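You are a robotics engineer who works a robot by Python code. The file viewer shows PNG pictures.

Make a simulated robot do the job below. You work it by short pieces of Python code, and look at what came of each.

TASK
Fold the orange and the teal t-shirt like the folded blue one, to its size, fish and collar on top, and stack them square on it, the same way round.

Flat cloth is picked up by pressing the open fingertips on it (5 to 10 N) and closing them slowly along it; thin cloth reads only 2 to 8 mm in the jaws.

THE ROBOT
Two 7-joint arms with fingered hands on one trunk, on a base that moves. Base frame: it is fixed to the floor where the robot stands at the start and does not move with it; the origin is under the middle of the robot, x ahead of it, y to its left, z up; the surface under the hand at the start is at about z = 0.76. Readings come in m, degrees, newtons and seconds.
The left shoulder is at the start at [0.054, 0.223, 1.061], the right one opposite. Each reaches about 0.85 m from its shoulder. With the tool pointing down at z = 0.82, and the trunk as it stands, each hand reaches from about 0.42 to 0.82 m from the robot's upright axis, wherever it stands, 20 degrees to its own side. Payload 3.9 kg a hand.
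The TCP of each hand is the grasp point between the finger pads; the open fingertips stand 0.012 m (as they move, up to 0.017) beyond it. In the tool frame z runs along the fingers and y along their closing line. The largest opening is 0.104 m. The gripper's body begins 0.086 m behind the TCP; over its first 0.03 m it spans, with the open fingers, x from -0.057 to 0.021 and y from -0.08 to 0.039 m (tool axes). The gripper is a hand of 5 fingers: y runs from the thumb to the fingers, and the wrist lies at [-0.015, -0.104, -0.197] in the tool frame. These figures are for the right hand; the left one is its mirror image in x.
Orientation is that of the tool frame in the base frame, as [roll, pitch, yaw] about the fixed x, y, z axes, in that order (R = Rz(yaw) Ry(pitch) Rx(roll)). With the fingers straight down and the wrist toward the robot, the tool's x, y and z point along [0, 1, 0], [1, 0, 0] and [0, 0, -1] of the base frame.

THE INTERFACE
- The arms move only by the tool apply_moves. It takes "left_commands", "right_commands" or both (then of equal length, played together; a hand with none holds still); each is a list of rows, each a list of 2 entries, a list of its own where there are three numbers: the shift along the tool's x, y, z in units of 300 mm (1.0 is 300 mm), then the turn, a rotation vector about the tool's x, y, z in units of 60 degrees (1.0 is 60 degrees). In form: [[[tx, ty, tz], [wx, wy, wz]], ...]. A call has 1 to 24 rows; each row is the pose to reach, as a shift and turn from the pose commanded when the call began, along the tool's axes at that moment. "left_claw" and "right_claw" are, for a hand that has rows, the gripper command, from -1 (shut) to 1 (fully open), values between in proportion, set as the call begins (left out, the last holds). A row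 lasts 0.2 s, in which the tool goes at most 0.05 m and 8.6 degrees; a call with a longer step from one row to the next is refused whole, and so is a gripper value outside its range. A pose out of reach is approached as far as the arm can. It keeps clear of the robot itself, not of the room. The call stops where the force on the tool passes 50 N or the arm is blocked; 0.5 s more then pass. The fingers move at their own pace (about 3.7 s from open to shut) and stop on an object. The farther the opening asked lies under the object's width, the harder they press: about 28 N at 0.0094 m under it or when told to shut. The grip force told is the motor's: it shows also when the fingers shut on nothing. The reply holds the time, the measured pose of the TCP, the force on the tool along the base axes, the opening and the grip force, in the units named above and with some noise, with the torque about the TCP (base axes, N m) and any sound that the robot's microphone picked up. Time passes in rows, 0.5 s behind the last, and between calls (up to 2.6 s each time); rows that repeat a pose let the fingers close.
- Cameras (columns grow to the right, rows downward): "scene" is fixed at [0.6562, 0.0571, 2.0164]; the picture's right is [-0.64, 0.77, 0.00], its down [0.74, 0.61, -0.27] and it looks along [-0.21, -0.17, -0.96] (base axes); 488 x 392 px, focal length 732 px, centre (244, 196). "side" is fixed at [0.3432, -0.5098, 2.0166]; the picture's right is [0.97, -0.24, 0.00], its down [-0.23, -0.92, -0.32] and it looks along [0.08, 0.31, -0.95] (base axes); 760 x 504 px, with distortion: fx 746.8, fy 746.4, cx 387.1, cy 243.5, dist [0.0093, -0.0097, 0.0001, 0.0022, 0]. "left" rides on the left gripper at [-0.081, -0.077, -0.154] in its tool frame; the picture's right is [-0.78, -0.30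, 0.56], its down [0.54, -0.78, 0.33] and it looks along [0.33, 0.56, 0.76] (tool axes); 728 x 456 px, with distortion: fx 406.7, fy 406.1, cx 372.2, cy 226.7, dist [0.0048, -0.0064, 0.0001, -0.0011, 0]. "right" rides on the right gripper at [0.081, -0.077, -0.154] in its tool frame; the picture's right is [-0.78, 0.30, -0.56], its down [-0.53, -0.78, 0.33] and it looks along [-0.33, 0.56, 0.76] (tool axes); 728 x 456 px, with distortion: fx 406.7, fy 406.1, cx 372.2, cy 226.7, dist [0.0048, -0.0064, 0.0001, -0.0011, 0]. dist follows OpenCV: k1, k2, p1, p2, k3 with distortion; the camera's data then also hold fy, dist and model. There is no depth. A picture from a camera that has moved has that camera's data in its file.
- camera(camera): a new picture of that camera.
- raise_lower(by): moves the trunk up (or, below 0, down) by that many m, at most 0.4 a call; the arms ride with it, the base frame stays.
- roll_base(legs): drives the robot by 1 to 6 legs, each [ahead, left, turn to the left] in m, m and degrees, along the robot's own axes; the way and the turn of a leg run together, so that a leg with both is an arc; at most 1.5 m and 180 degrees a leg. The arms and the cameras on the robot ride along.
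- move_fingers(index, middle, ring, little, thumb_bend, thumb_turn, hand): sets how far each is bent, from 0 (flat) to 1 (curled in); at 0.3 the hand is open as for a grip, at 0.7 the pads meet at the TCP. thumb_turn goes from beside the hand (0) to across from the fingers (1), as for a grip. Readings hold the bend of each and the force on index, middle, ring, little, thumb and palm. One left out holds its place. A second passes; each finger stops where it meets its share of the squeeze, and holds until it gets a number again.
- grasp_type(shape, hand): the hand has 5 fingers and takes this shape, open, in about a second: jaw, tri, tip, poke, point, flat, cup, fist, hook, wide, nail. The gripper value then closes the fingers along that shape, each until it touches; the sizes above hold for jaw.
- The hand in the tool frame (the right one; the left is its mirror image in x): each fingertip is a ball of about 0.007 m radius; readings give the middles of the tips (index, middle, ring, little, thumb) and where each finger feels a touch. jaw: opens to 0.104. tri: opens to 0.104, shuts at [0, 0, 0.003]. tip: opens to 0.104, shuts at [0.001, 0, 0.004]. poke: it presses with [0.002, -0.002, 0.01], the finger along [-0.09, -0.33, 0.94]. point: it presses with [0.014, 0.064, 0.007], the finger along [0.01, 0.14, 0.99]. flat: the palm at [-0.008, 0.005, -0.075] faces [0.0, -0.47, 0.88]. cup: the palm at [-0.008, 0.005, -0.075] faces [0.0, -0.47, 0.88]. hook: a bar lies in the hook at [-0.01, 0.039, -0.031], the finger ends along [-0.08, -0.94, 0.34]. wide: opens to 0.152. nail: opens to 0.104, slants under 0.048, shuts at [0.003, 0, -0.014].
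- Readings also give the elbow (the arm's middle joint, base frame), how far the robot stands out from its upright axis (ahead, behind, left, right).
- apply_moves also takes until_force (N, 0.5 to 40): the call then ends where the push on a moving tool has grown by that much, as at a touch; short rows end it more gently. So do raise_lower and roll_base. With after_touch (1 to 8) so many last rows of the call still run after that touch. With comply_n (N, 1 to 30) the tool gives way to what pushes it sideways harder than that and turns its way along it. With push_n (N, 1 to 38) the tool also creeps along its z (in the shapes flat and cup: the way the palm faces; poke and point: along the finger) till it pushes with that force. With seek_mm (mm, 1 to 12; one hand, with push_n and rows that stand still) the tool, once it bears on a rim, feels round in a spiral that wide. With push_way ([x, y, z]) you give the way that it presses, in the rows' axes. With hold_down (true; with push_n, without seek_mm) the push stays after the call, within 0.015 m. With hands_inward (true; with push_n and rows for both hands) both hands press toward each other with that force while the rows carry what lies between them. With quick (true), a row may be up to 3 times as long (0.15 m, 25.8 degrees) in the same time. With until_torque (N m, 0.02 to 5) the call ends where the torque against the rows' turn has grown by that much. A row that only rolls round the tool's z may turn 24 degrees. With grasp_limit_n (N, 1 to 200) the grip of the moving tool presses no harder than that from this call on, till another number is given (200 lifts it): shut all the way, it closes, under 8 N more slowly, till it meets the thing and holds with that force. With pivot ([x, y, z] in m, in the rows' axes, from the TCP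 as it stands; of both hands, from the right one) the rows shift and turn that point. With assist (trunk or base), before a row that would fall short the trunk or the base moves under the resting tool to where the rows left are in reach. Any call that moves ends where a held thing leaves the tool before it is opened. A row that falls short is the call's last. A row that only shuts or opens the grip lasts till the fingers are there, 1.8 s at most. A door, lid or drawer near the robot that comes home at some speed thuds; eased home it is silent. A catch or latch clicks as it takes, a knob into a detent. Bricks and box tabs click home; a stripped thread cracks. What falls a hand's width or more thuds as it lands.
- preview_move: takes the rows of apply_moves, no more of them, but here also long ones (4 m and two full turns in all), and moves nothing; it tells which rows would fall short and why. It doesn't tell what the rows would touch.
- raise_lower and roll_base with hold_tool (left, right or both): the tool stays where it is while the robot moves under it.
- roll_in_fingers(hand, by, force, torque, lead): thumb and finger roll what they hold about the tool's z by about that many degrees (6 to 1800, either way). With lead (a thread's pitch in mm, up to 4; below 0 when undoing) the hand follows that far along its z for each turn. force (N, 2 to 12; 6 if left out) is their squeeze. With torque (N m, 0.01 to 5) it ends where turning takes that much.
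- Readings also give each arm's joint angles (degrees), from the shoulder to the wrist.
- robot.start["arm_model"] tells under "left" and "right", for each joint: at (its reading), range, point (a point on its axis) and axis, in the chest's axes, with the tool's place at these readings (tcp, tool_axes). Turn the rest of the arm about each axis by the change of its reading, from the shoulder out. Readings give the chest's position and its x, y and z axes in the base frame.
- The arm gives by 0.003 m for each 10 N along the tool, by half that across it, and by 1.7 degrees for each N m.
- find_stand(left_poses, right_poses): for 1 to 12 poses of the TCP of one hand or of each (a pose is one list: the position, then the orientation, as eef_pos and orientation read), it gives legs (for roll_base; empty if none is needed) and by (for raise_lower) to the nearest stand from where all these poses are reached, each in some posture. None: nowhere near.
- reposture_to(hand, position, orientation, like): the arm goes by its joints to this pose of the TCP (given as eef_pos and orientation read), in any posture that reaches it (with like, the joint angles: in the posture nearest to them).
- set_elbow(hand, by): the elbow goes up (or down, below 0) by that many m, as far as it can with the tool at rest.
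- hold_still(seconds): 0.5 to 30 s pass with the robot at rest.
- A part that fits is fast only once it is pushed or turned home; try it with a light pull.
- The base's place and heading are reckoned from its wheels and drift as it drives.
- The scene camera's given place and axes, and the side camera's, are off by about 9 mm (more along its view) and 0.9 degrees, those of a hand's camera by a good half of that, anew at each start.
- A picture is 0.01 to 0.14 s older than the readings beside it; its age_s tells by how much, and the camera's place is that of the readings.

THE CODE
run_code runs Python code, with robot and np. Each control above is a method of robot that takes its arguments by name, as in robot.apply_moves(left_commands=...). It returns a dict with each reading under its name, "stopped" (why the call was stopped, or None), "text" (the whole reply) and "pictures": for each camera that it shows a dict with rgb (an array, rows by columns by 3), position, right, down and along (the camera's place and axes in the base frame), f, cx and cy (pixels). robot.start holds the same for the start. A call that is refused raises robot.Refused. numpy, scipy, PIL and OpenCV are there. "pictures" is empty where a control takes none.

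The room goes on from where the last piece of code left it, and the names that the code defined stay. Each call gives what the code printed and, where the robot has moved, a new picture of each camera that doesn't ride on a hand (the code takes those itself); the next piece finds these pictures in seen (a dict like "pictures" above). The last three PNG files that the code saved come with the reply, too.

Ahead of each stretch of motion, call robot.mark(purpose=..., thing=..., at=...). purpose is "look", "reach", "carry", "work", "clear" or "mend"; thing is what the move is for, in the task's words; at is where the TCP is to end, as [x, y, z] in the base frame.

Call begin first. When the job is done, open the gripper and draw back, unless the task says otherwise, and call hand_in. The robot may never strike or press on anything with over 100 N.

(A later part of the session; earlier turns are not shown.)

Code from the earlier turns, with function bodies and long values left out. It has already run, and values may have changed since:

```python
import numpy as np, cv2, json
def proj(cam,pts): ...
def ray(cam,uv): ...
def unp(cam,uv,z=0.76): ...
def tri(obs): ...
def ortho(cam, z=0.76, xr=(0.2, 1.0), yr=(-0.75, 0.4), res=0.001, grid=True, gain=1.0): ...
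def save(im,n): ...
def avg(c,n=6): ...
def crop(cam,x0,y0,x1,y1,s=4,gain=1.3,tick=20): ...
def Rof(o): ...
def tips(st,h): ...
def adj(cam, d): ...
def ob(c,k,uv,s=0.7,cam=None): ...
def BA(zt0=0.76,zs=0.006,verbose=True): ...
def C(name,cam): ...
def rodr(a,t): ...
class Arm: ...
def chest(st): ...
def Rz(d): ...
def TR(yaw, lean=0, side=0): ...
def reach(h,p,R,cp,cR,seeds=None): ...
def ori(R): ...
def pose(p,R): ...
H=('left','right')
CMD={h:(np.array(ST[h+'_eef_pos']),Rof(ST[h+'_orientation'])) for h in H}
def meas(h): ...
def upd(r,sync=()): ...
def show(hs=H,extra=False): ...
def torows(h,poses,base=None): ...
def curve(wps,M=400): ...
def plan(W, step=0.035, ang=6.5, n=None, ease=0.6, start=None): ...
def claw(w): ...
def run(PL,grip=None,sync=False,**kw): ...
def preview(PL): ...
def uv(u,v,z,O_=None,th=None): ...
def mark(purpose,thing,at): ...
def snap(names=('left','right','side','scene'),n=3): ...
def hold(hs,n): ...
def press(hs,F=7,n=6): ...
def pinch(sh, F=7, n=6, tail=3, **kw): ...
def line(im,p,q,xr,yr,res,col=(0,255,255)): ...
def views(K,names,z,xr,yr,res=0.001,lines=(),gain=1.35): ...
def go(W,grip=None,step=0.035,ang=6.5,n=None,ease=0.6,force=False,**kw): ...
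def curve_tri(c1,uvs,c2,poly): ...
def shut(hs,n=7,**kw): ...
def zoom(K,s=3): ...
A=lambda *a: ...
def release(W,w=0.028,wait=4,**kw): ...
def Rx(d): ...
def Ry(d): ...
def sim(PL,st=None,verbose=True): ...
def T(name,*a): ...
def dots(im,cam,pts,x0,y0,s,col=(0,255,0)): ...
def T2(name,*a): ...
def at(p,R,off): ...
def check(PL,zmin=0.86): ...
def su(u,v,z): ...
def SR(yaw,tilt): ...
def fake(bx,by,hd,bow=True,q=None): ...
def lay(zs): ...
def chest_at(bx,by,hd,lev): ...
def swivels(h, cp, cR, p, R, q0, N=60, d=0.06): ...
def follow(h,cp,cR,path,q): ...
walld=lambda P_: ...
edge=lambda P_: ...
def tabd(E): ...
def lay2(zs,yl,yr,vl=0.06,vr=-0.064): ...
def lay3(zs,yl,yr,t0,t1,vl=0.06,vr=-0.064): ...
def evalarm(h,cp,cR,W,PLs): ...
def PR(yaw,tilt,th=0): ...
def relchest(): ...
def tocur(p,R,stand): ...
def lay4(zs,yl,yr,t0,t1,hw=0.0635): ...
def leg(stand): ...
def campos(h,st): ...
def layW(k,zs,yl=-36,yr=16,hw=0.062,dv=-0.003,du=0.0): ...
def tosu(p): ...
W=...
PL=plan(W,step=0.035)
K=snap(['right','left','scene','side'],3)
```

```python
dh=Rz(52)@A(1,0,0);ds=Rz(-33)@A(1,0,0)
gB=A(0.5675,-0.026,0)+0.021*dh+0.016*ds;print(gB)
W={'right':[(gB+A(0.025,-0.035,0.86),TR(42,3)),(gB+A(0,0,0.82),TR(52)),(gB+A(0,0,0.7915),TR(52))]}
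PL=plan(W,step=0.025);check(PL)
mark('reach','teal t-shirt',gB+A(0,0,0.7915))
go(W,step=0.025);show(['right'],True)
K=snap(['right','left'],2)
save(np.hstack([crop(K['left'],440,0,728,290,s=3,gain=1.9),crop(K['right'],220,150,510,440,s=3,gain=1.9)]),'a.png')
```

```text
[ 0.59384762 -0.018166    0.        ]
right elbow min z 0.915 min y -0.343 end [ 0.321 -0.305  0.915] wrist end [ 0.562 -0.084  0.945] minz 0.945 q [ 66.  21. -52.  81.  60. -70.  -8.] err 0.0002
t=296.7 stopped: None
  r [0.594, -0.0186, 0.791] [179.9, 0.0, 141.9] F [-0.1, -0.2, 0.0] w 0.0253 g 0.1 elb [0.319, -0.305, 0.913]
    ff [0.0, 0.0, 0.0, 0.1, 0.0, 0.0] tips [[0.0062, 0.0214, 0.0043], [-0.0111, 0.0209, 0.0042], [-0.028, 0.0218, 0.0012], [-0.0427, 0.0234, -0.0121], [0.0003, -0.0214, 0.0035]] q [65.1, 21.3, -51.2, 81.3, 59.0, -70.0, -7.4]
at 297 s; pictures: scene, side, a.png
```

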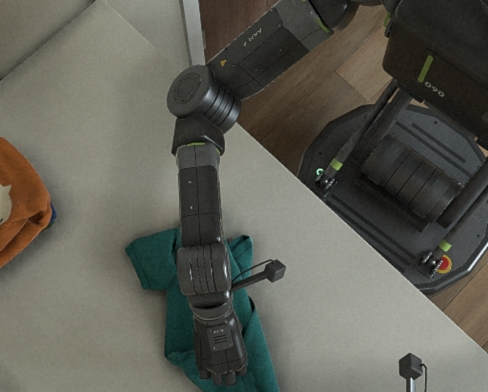

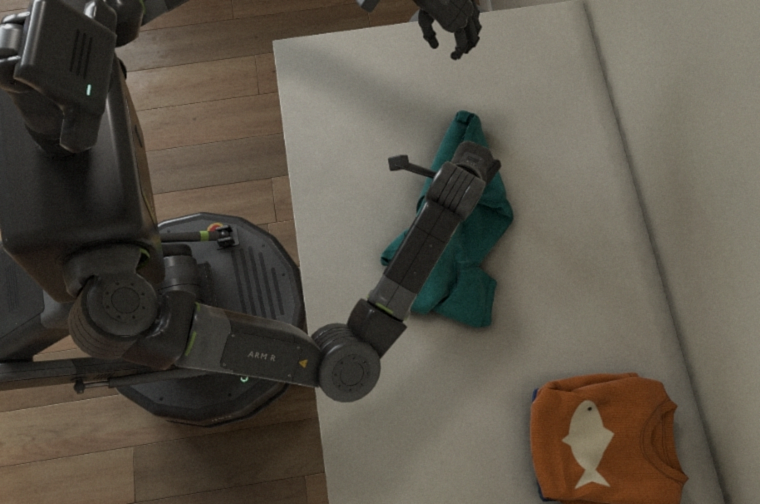

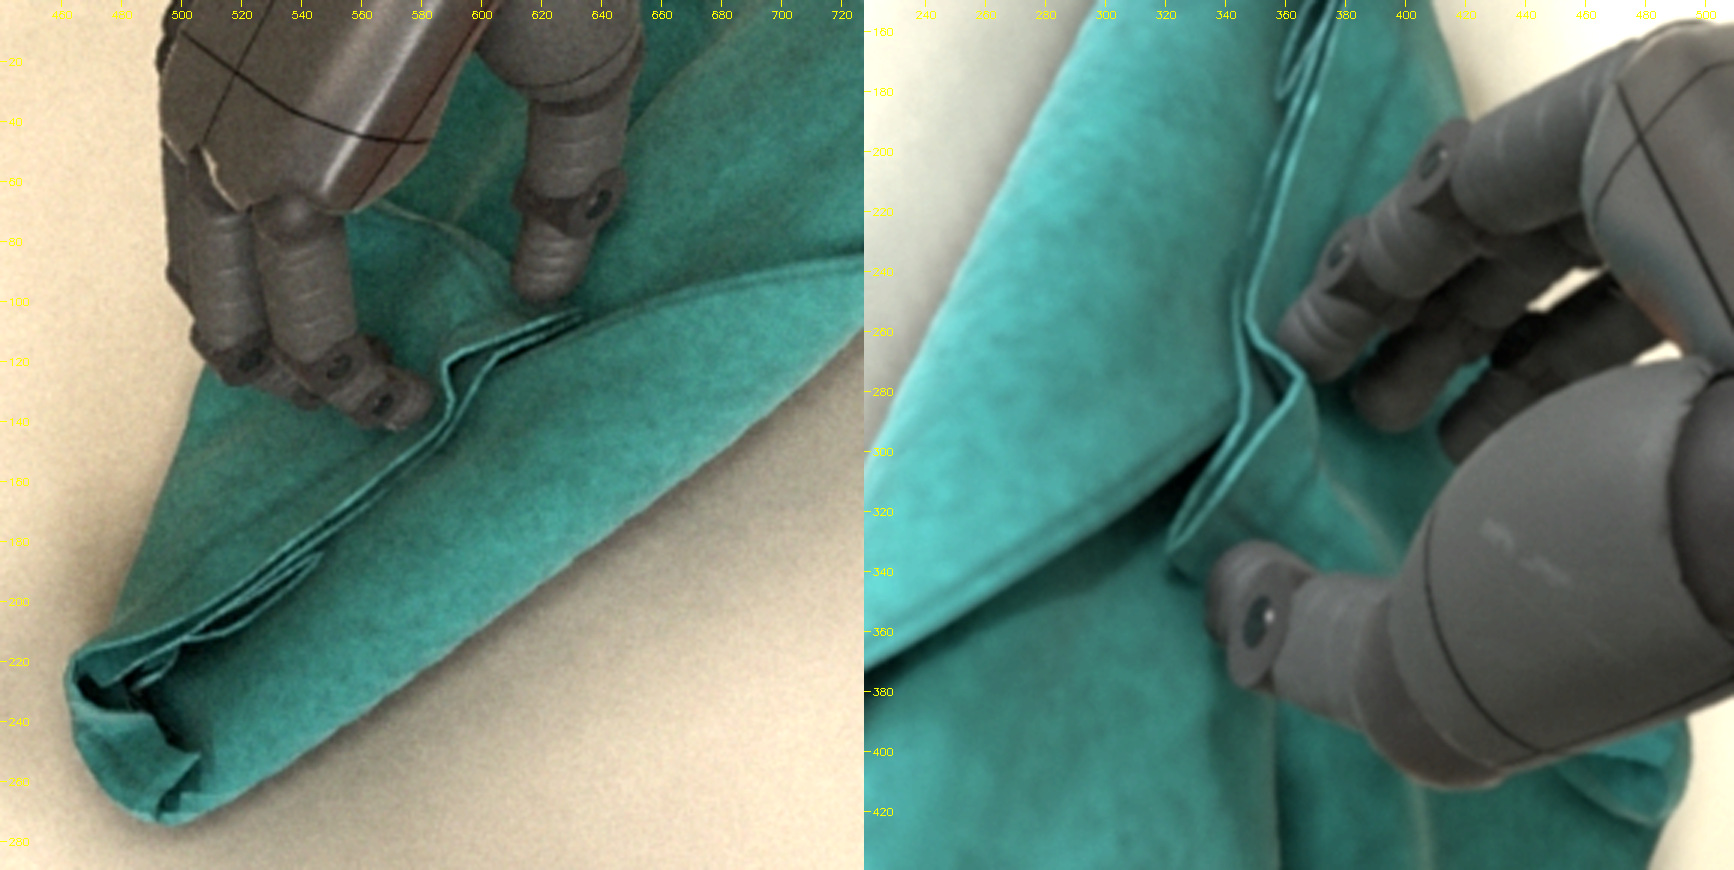

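```python
mark('work','teal t-shirt',gB+A(0,0,0.789))
rows=[[[0,0,min(1,(i+1)/3)*0.0025/0.3],[0,0,0]] for i in range(8)]
upd(robot.apply_moves(right_commands=rows,right_claw=-1,grasp_limit_n=8));CMD['right']=(meas('right')[0],TR(52));show(['right'],True)
K=snap(['right','left'],1)
i1=np.hstack([crop(K['left'],440,0,728,290,s=3,gain=1.9),crop(K['right'],220,150,510,440,s=3,gain=1.9)]);save(i1,'a.png')
```

```text
t=299.9 stopped: None
  r [0.5938, -0.0184, 0.7885] [179.9, 0.0, 141.8] F [-0.2, -0.3, 0.2] w 0.0 g 8.2 elb [0.318, -0.305, 0.912]
    ff [0.1, 0.0, 0.0, 0.1, 0.1, 0.0] tips [[0.0078, 0.0045, 0.0058], [-0.0107, 0.0043, 0.0033], [-0.0279, -0.0003, 0.0007], [-0.0421, 0.0026, -0.0128], [0.0003, -0.0088, 0.0036]] q [64.9, 21.2, -51.3, 81.2, 58.8, -69.8, -7.4]
at 300 s; pictures: scene, side, a.png
```

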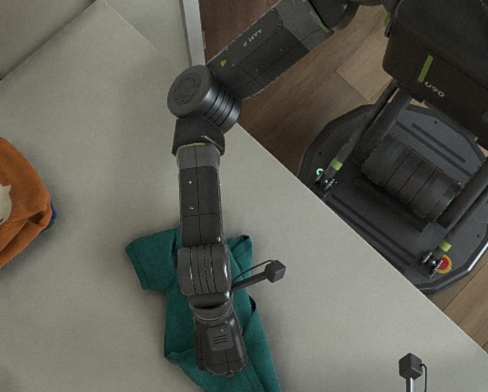

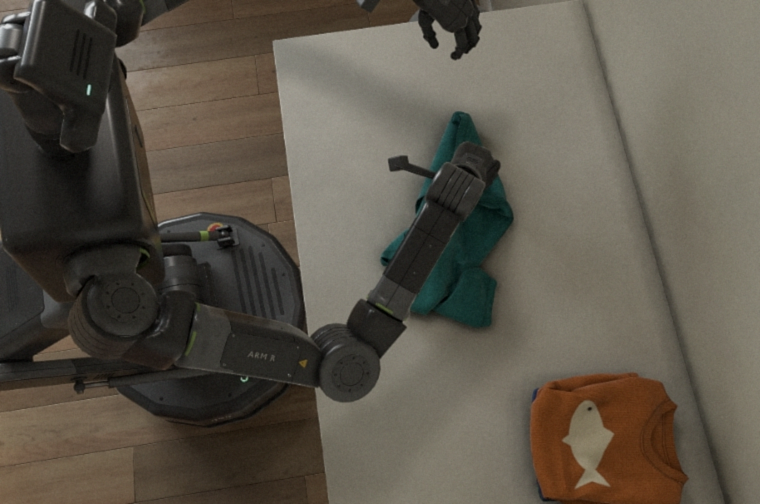

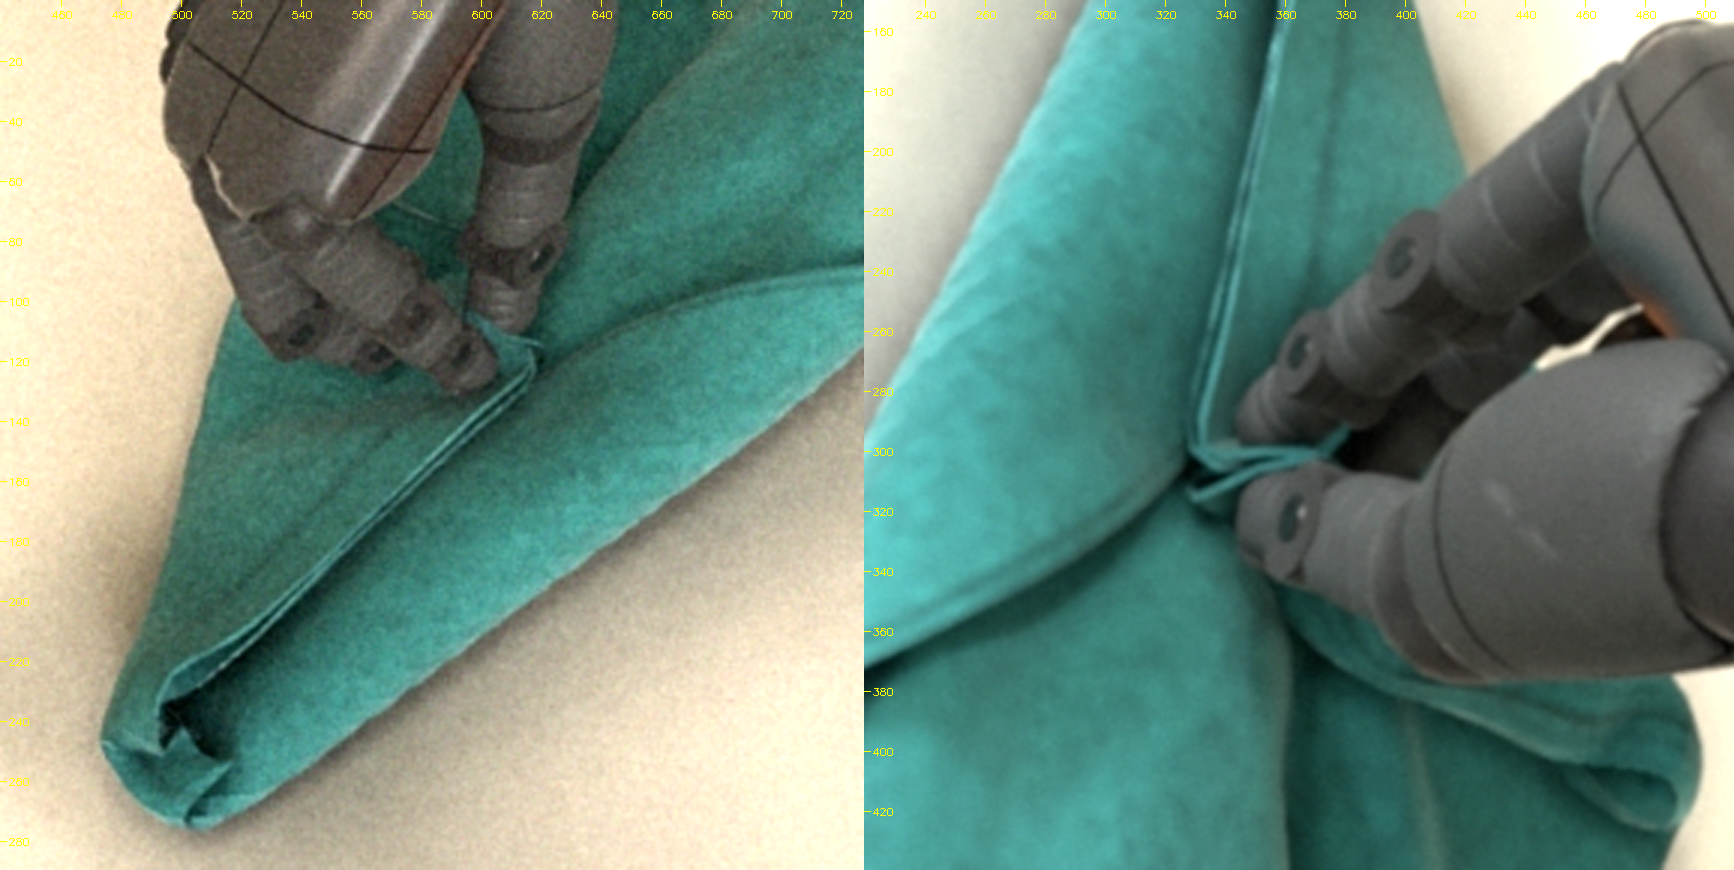

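```python
W={'right':[(A(0.605,-0.018,0.83),TR(50)),(A(0.655,-0.05,0.875),TR(38,3)),(A(0.675,-0.11,0.875),TR(22,4)),(A(0.672,-0.15,0.86),TR(14,4))]}
PL=plan(W,step=0.025);check(PL)
mark('work','teal t-shirt',W['right'][-1][0])
go(W,step=0.025);show(['right'],True)
K=snap(['right','left','side'],2)
save(np.clip(np.hstack([K['left']['rgb'],K['right']['rgb']])*1.4,0,255).astype(np.uint8),'c.png')
save(np.hstack([crop(K['left'],440,100,660,320,s=4,gain=1.9),crop(K['side'],420,90,530,200,s=8,gain=2.2)]),'a.png')
```

```text
right elbow min z 0.916 min y -0.344 end [ 0.319 -0.344  0.947] wrist end [ 0.596 -0.184  1.008] minz 0.952 q [ 70.  29. -46.  79.  44. -73.  21.] err 0.0002
t=302.9 stopped: None
  r [0.6719, -0.1504, 0.8592] [176.0, 0.0, 104.2] F [-0.3, -0.1, 0.0] w 0.0 g 8.3 elb [0.318, -0.347, 0.947]
    ff [0.1, 0.1, 0.0, 0.1, 0.0, 0.0] tips [[0.0076, 0.0041, 0.0051], [-0.0107, 0.0043, 0.0033], [-0.0279, -0.0003, 0.0007], [-0.0421, 0.0026, -0.0128], [-0.001, -0.0088, 0.0041]] q [70.4, 29.1, -46.1, 79.9, 44.2, -73.4, 21.0]
at 303 s; pictures: scene, side, c.png, a.png
```

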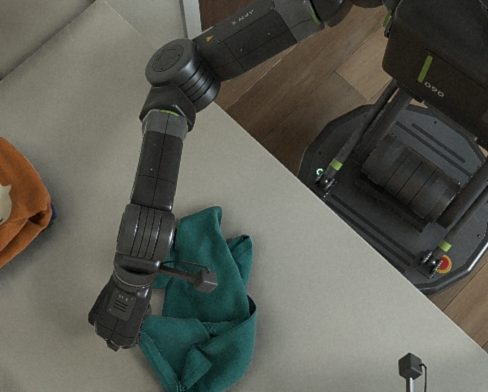

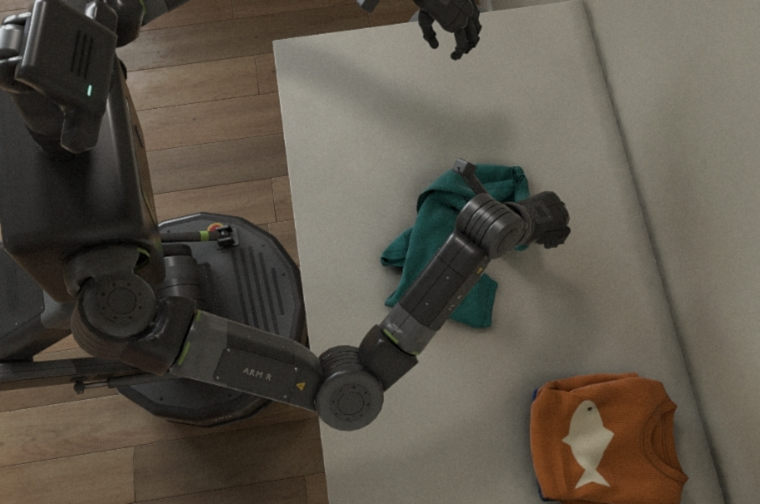

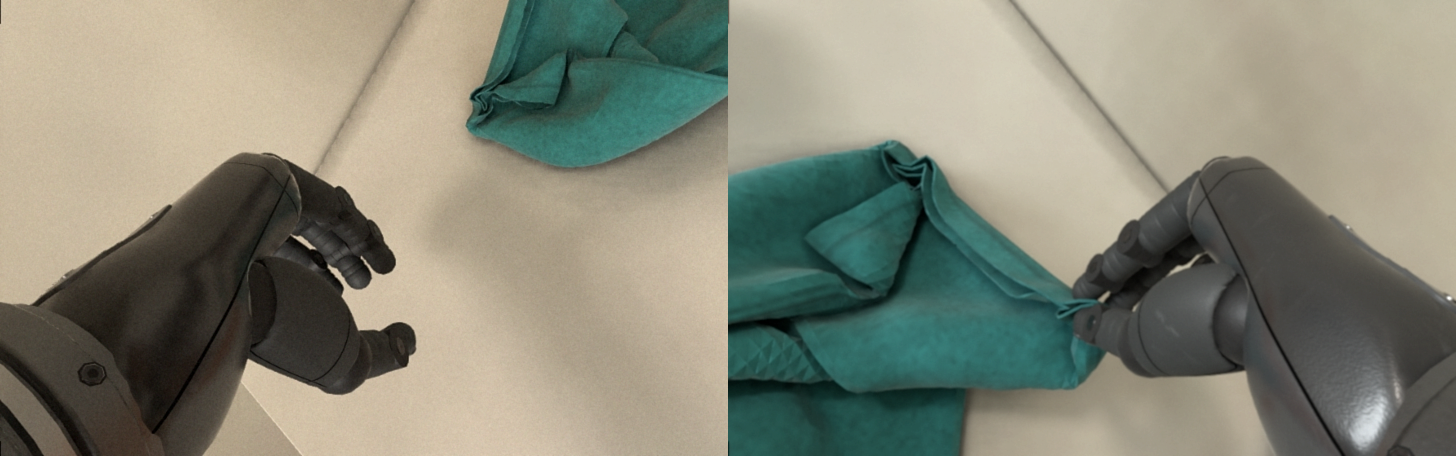

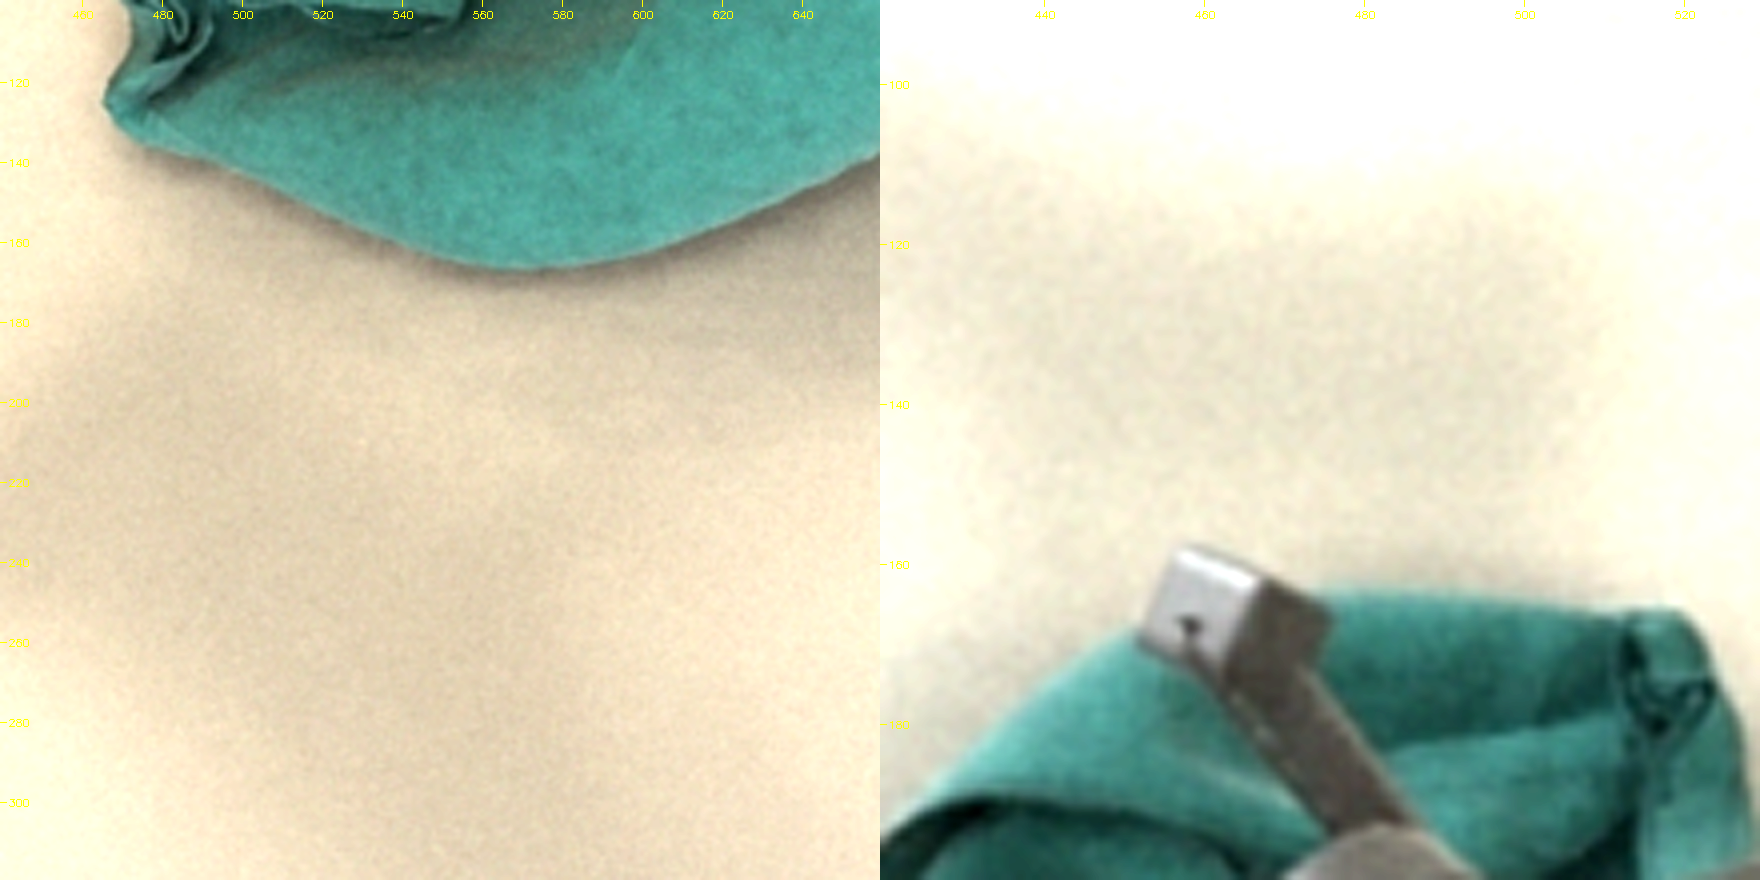

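```python
K2=K
save(crop(K['left'],450,0,700,180,s=6,gain=2.0),'a.png')
save(crop(K['right'],30,120,330,400,s=5,gain=2.0),'c.png')
save(np.hstack([crop(K['scene'],130,290,270,392,s=7,gain=2.4),crop(K['side'],450,150,540,252,s=7,gain=2.2)]),'b.png')
```

```text
Traceback (most recent call last):
  File "code120", line 5, in <module>
    save(np.hstack([crop(K['scene'],130,290,270,392,s=7,gain=2.4),crop(K['side'],450,150,540,252,s=7,gain=2.2)]),'b.png')
                         ~^^^^^^^^^
KeyError: 'scene'
at 303 s; pictures: a.png, c.png
```

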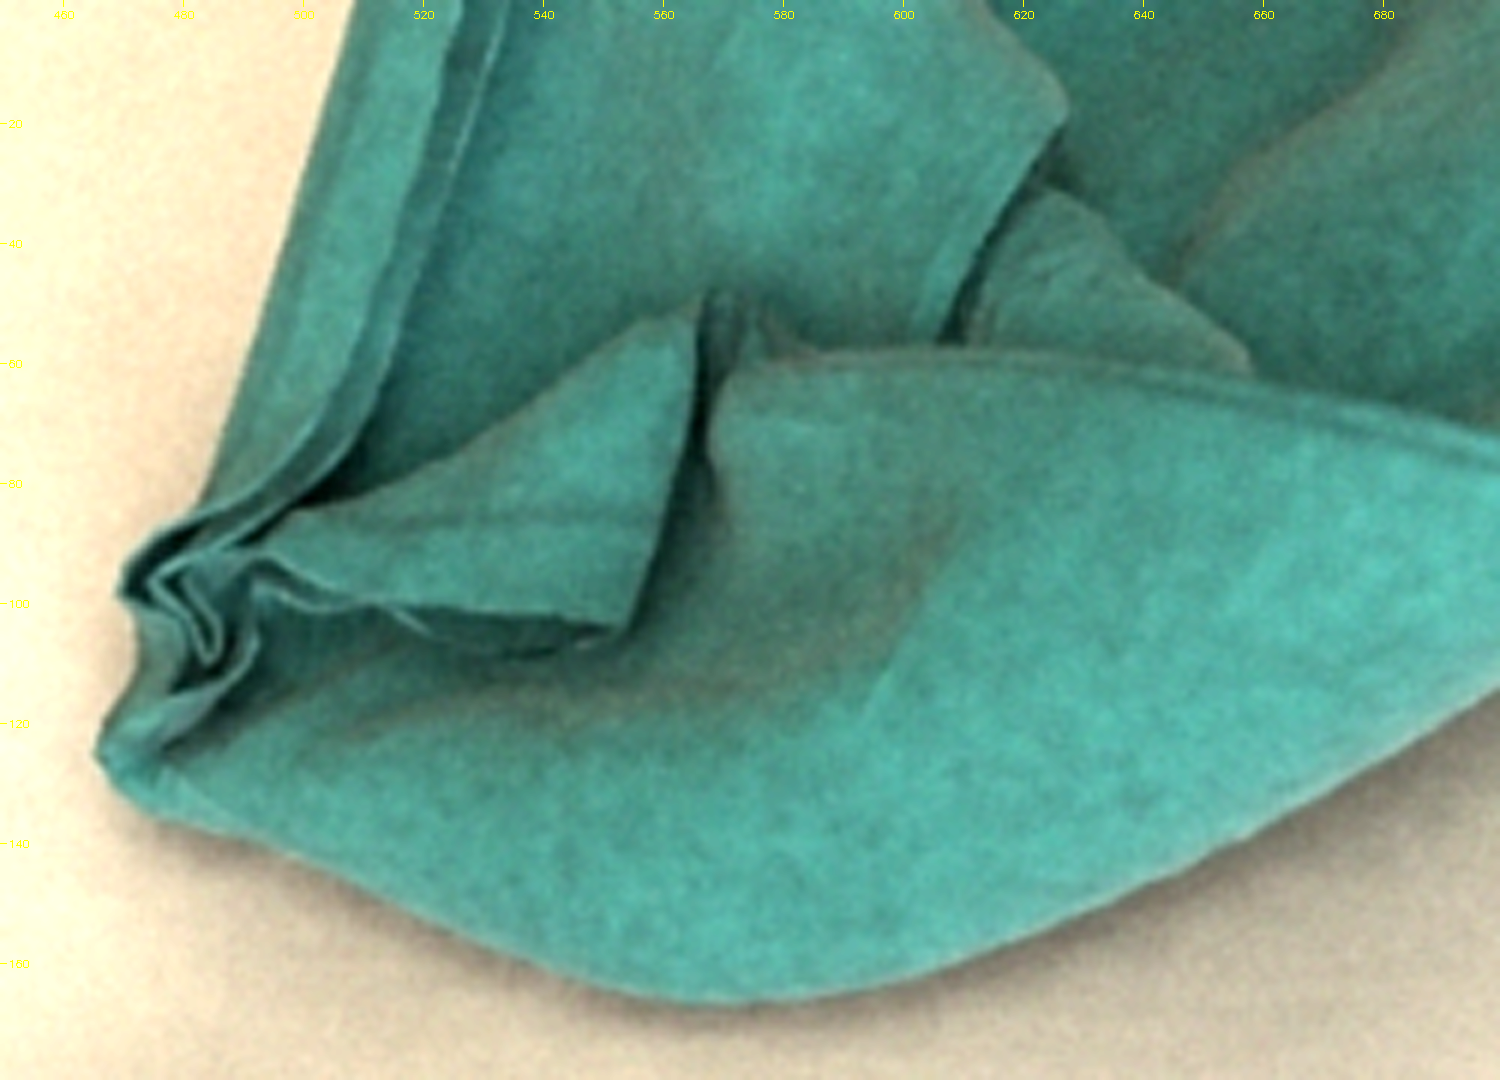

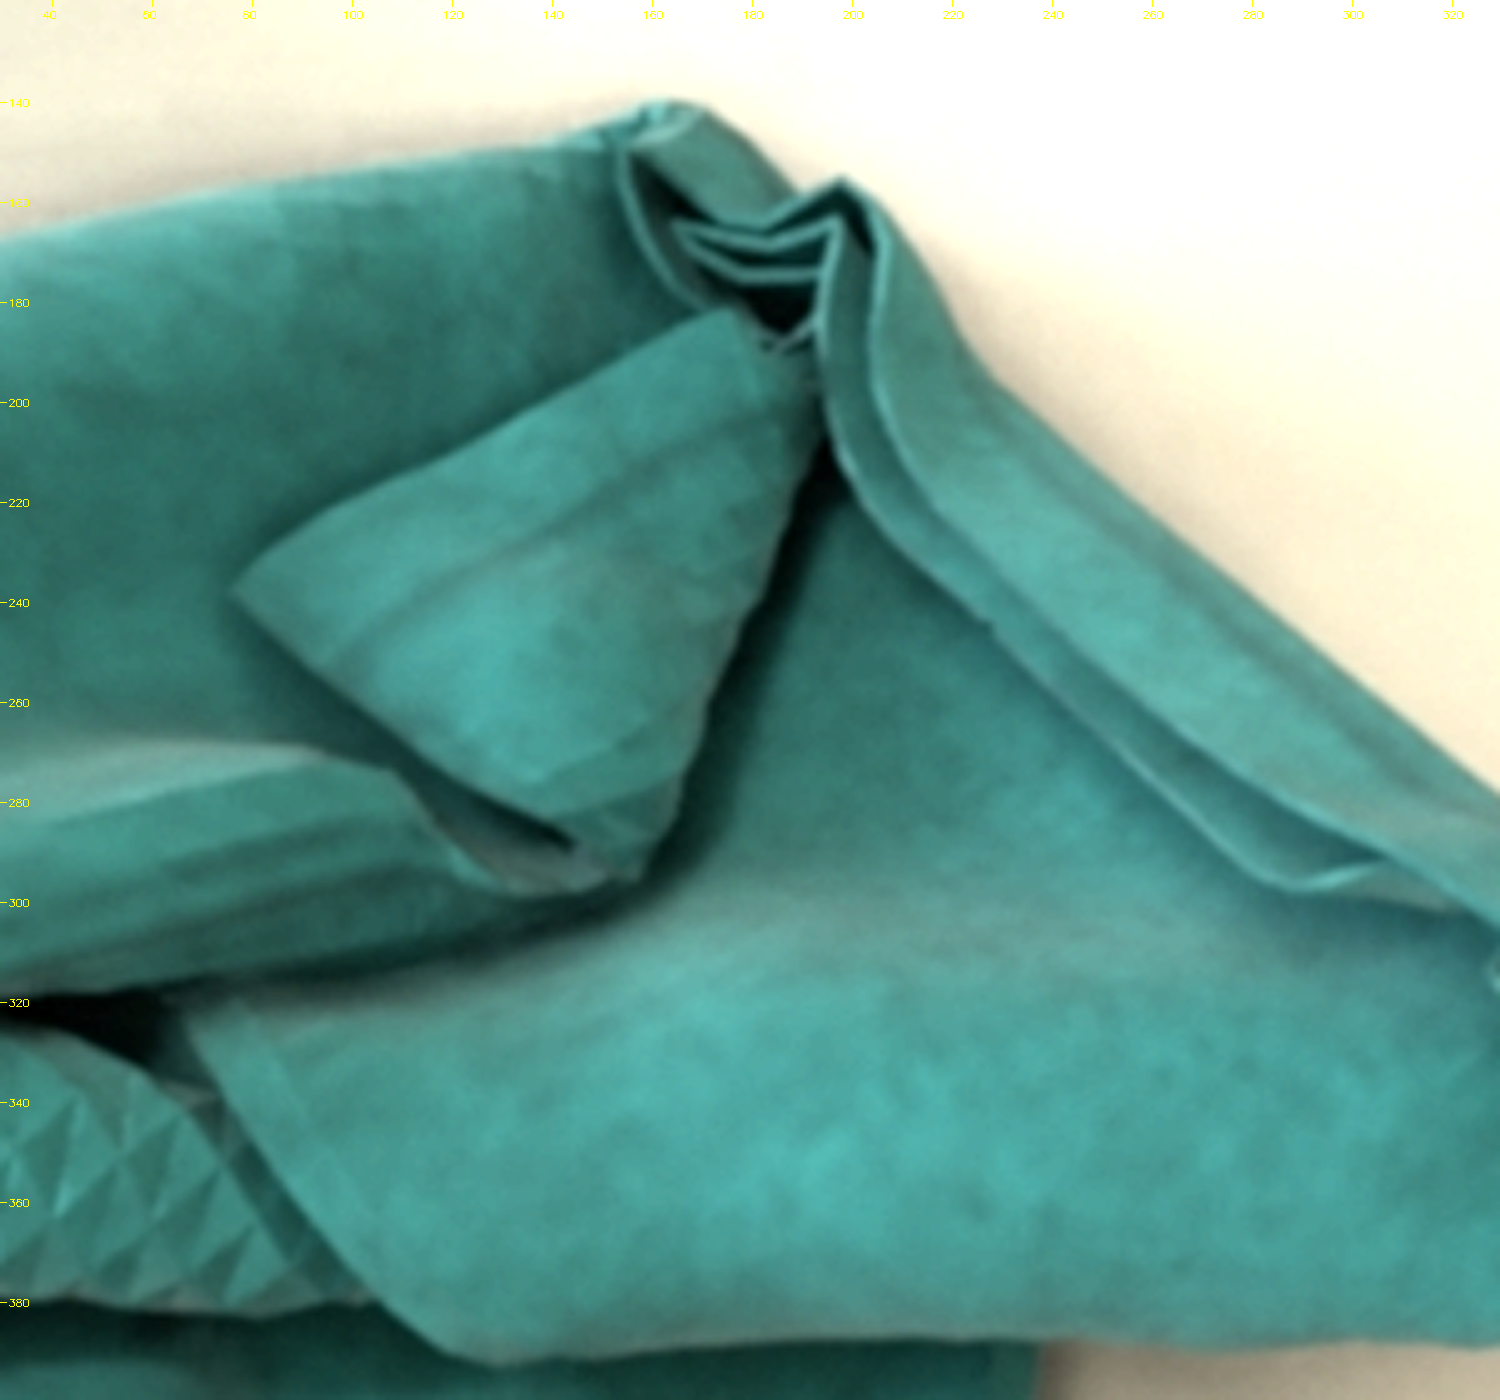

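```python
K.update(snap(['scene'],3))
pA=T2('A',(K['left'],(553,104)),(K['right'],(76,238)))
T2('Astitch',(K['left'],(560,85)),(K['right'],(98,250)))
T2('kink',(K['left'],(566,50)),(K['right'],(157,295)))
T2('hem2',(K['left'],(492,93)),(K['right'],(175,181)))
T2('bunch',(K['left'],(467,125)),(K['right'],(160,140)))
T2('flapedge',(K['left'],(569,70)),(K['right'],(105,273)))
print(proj(K['scene'],pA),proj(K['side'],pA))
save(np.hstack([views(K,['left','right'],0.785,(0.55,0.73),(-0.12,0.06),0.00025,gain=2.0)]),'b.png')
```

```text
A [ 0.6302 -0.0288  0.7807] [array([0.6, 0. ]), array([ 0.7, -0.8])]
Astitch [ 0.6285 -0.0417  0.7885] [array([-1.6, -0. ]), array([-1.8,  2.1])]
kink [ 0.632  -0.0757  0.7906] [array([ 1.1, -0.1]), array([ 1.1, -1.5])]
hem2 [ 0.6851 -0.035   0.7893] [array([0.9, 0.2]), array([ 1. , -1.2])]
bunch [ 0.7046 -0.0072  0.7784] [array([1.1, 0.2]), array([ 1.1, -1.3])]
flapedge [ 0.6227 -0.0527  0.7927] [array([-0.1,  0. ]), array([-0.1,  0.2])]
[[213.17240338 364.80241421]] [[480.20813996 183.33032432]]
at 303 s; pictures: b.png
```

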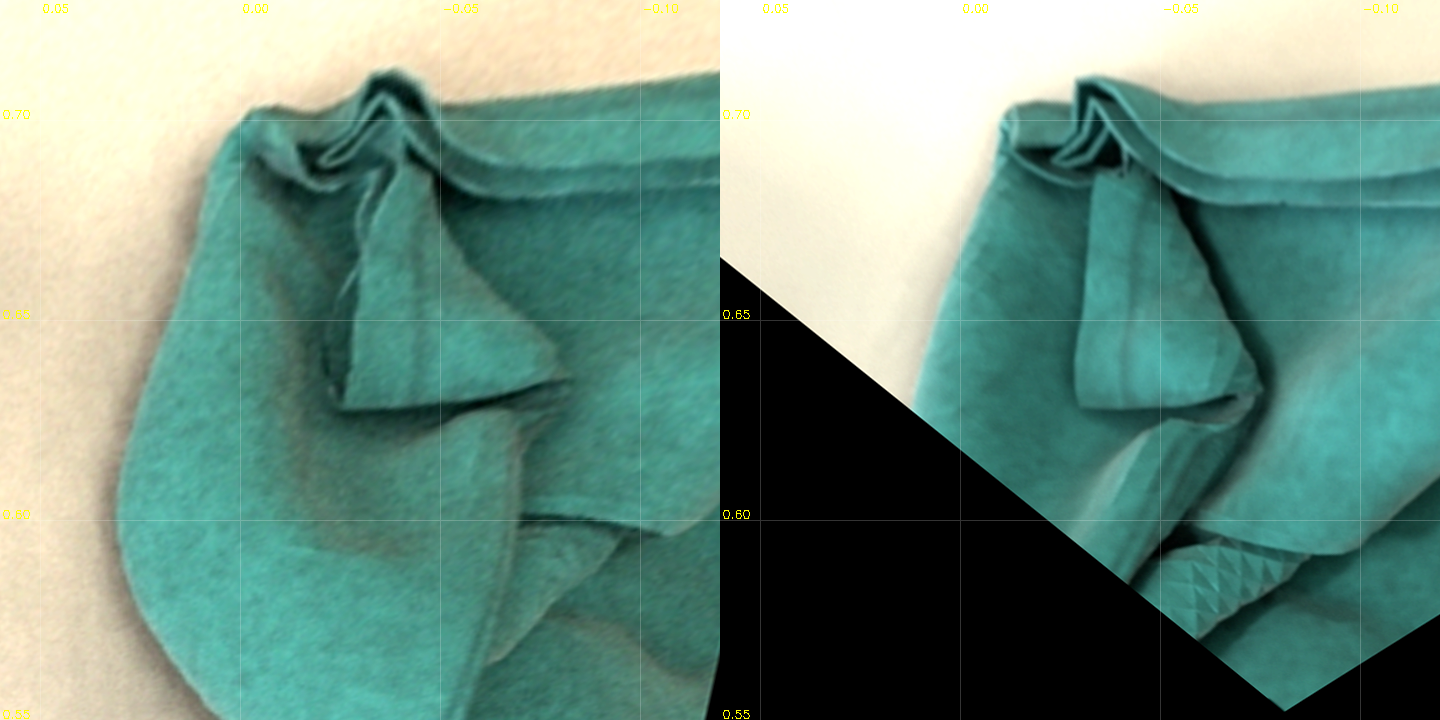

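```python
gA2=A(0.6455,-0.0435,0)
pr=CMD['right'][0]
W={'left':[(A(0.625,0.07,0.88),TR(-36,3)),(gA2+A(-0.002,0.008,0.83),TR(-29)),(gA2+A(0,0,0.81),TR(-28)),(gA2+A(0,0,0.7895),TR(-28))],
   'right':[(pr+A(0,0,0.0003),TR(26,4)),(pr+A(0,0,0.0006),TR(35,4)),(pr+A(0,0,0.0008),TR(36,4)),(pr+A(0,0,0.001),TR(36,4))]}
PL=plan(W,step=0.03);check(PL);t=preview(PL)['text'];print(t[:500])
if 'every row is in reach' in t:
    mark('reach','teal t-shirt',gA2+A(0,0,0.7895))
    go(W,grip={'left':0.019},step=0.03);show(H,True)
    K=snap(['right','left'],2)
    save(np.hstack([crop(K['left'],260,150,550,440,s=3,gain=2.0),crop(K['right'],20,130,310,420,s=3,gain=2.0)]),'a.png')
```

```text
left elbow min z 0.948 min y 0.234 end [0.35  0.234 0.948] wrist end [0.59  0.003 0.943] minz 0.943 q [ 75.   1. -62.  59.  41. -65.  23.] err 0.0000
right elbow min z 0.948 min y -0.350 end [ 0.322 -0.348  0.956] wrist end [ 0.615 -0.21   1.009] minz 1.008 q [ 72.  29. -44.  71.  62. -70.  -9.] err 0.0002
every row is in reach
left fingertips at the last pose, as now bent (base frame): [[0.661, -0.057, 0.786], [0.669, -0.042, 0.786], [0.677, -0.028, 0.789], [0.685, -0.015, 0.802], [0.627, -0.033, 0.787]]
right fingertips at the last pose, as now bent (base frame): [[0.671, -0.142, 0.856], [0.681, -0.157, 0.857], [0.688, -0.173, 0.86], [0.697, -0.184, 0.872], [0.665, -0.156, 0.856]]
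t=306.5 stopped: None
  l [0.6458, -0.0433, 0.7905] [179.8, 0.1, 61.9] F [-0.1, 0.4, 0.1] w 0.0203 g 0.0 elb [0.348, 0.236, 0.947]
    ff [0.0, 0.0, 0.0, 0.1, 0.0, 0.1] tips [[-0.0063, 0.0154, 0.0039], [0.0109, 0.0169, 0.0046], [0.0271, 0.0166, 0.0002], [0.0419, 0.019, -0.0116], [0.0007, -0.0168, 0.0032]] q [74.1, 1.3, -61.0, 60.4, 41.1, -65.3, 22.6]
  r [0.6713, -0.1506, 0.8596] [176.1, -0.2, 126.0] F [-0.2, -0.1, 0.0] w 0.0 g 7.6 elb [0.32, -0.349, 0.955]
    ff [0.0, 0.1, 0.0, 0.0, 0.0, 0.1] tips [[0.0076, 0.0041, 0.0051], [-0.0107, 0.0043, 0.0033], [-0.0279, -0.0003, 0.0007], [-0.0421, 0.0026, -0.0128], [-0.001, -0.0088, 0.0041]] q [71.8, 29.3, -43.7, 72.0, 62.1, -70.2, -8.4]
at 306 s; pictures: scene, side, a.png
```

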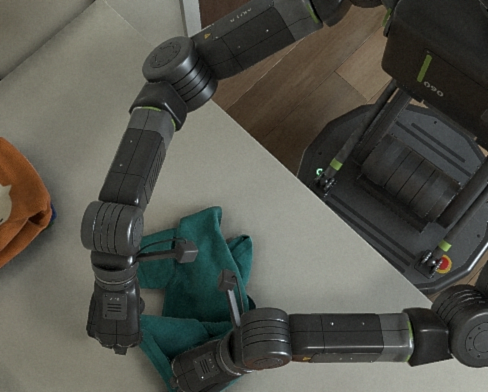

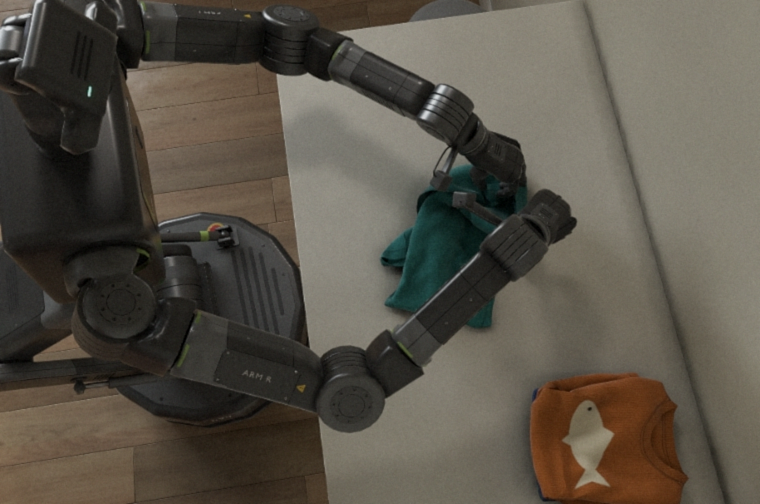

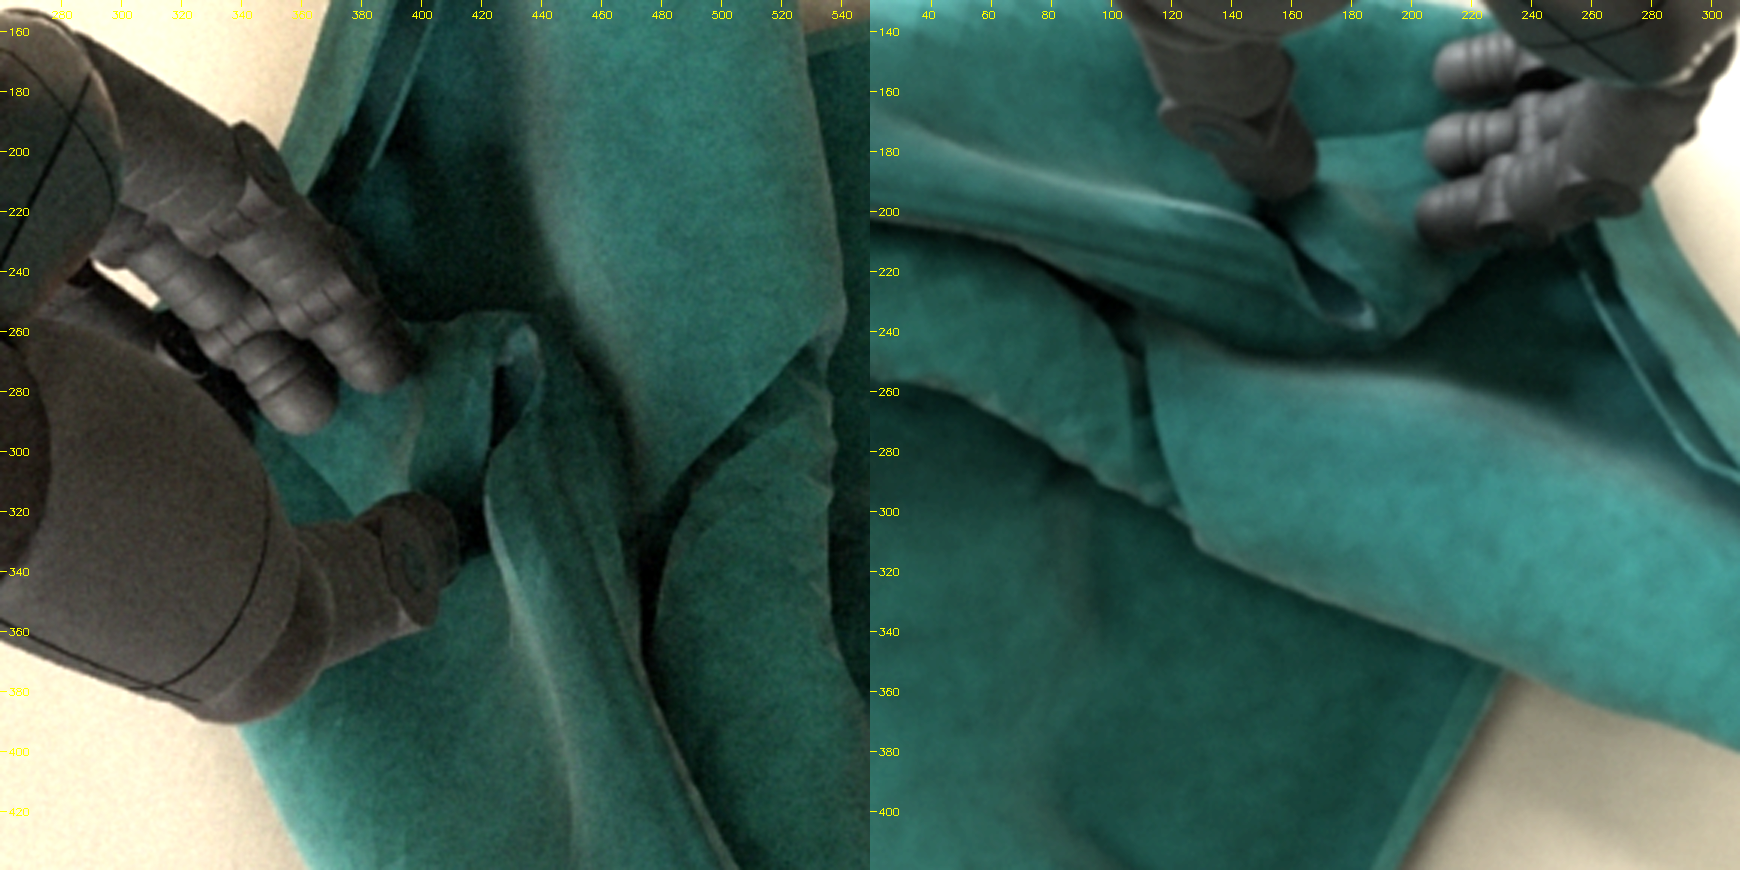

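```python
mark('work','teal t-shirt',gA2+A(0,0,0.786))
rows=[[[0,0,min(1,(i+1)/2)*0.004/0.3],[0,0,0]] for i in range(7)]
upd(robot.apply_moves(left_commands=rows,left_claw=-1,grasp_limit_n=8));CMD['left']=(meas('left')[0],TR(-28));show(['left'],True)
K=snap(['right','left'],1)
save(np.hstack([crop(K['left'],260,150,550,440,s=3,gain=2.0),crop(K['right'],20,130,310,420,s=3,gain=2.0)]),'a.png')
```

```text
t=308.3 stopped: None
  l [0.646, -0.0428, 0.7864] [179.8, 0.1, 62.0] F [0.1, 0.5, 0.4] w 0.0 g 8.0 elb [0.347, 0.236, 0.945]
    ff [0.0, 0.0, 0.0, 0.0, 0.0, 0.0] tips [[-0.0055, 0.0023, 0.0046], [0.0116, 0.0008, 0.0043], [0.0282, 0.0002, -0.0002], [0.0428, 0.0021, -0.0127], [0.0016, -0.006, 0.0042]] q [73.7, 1.3, -61.0, 60.1, 40.9, -64.9, 22.5]
at 308 s; pictures: scene, side, a.png
```

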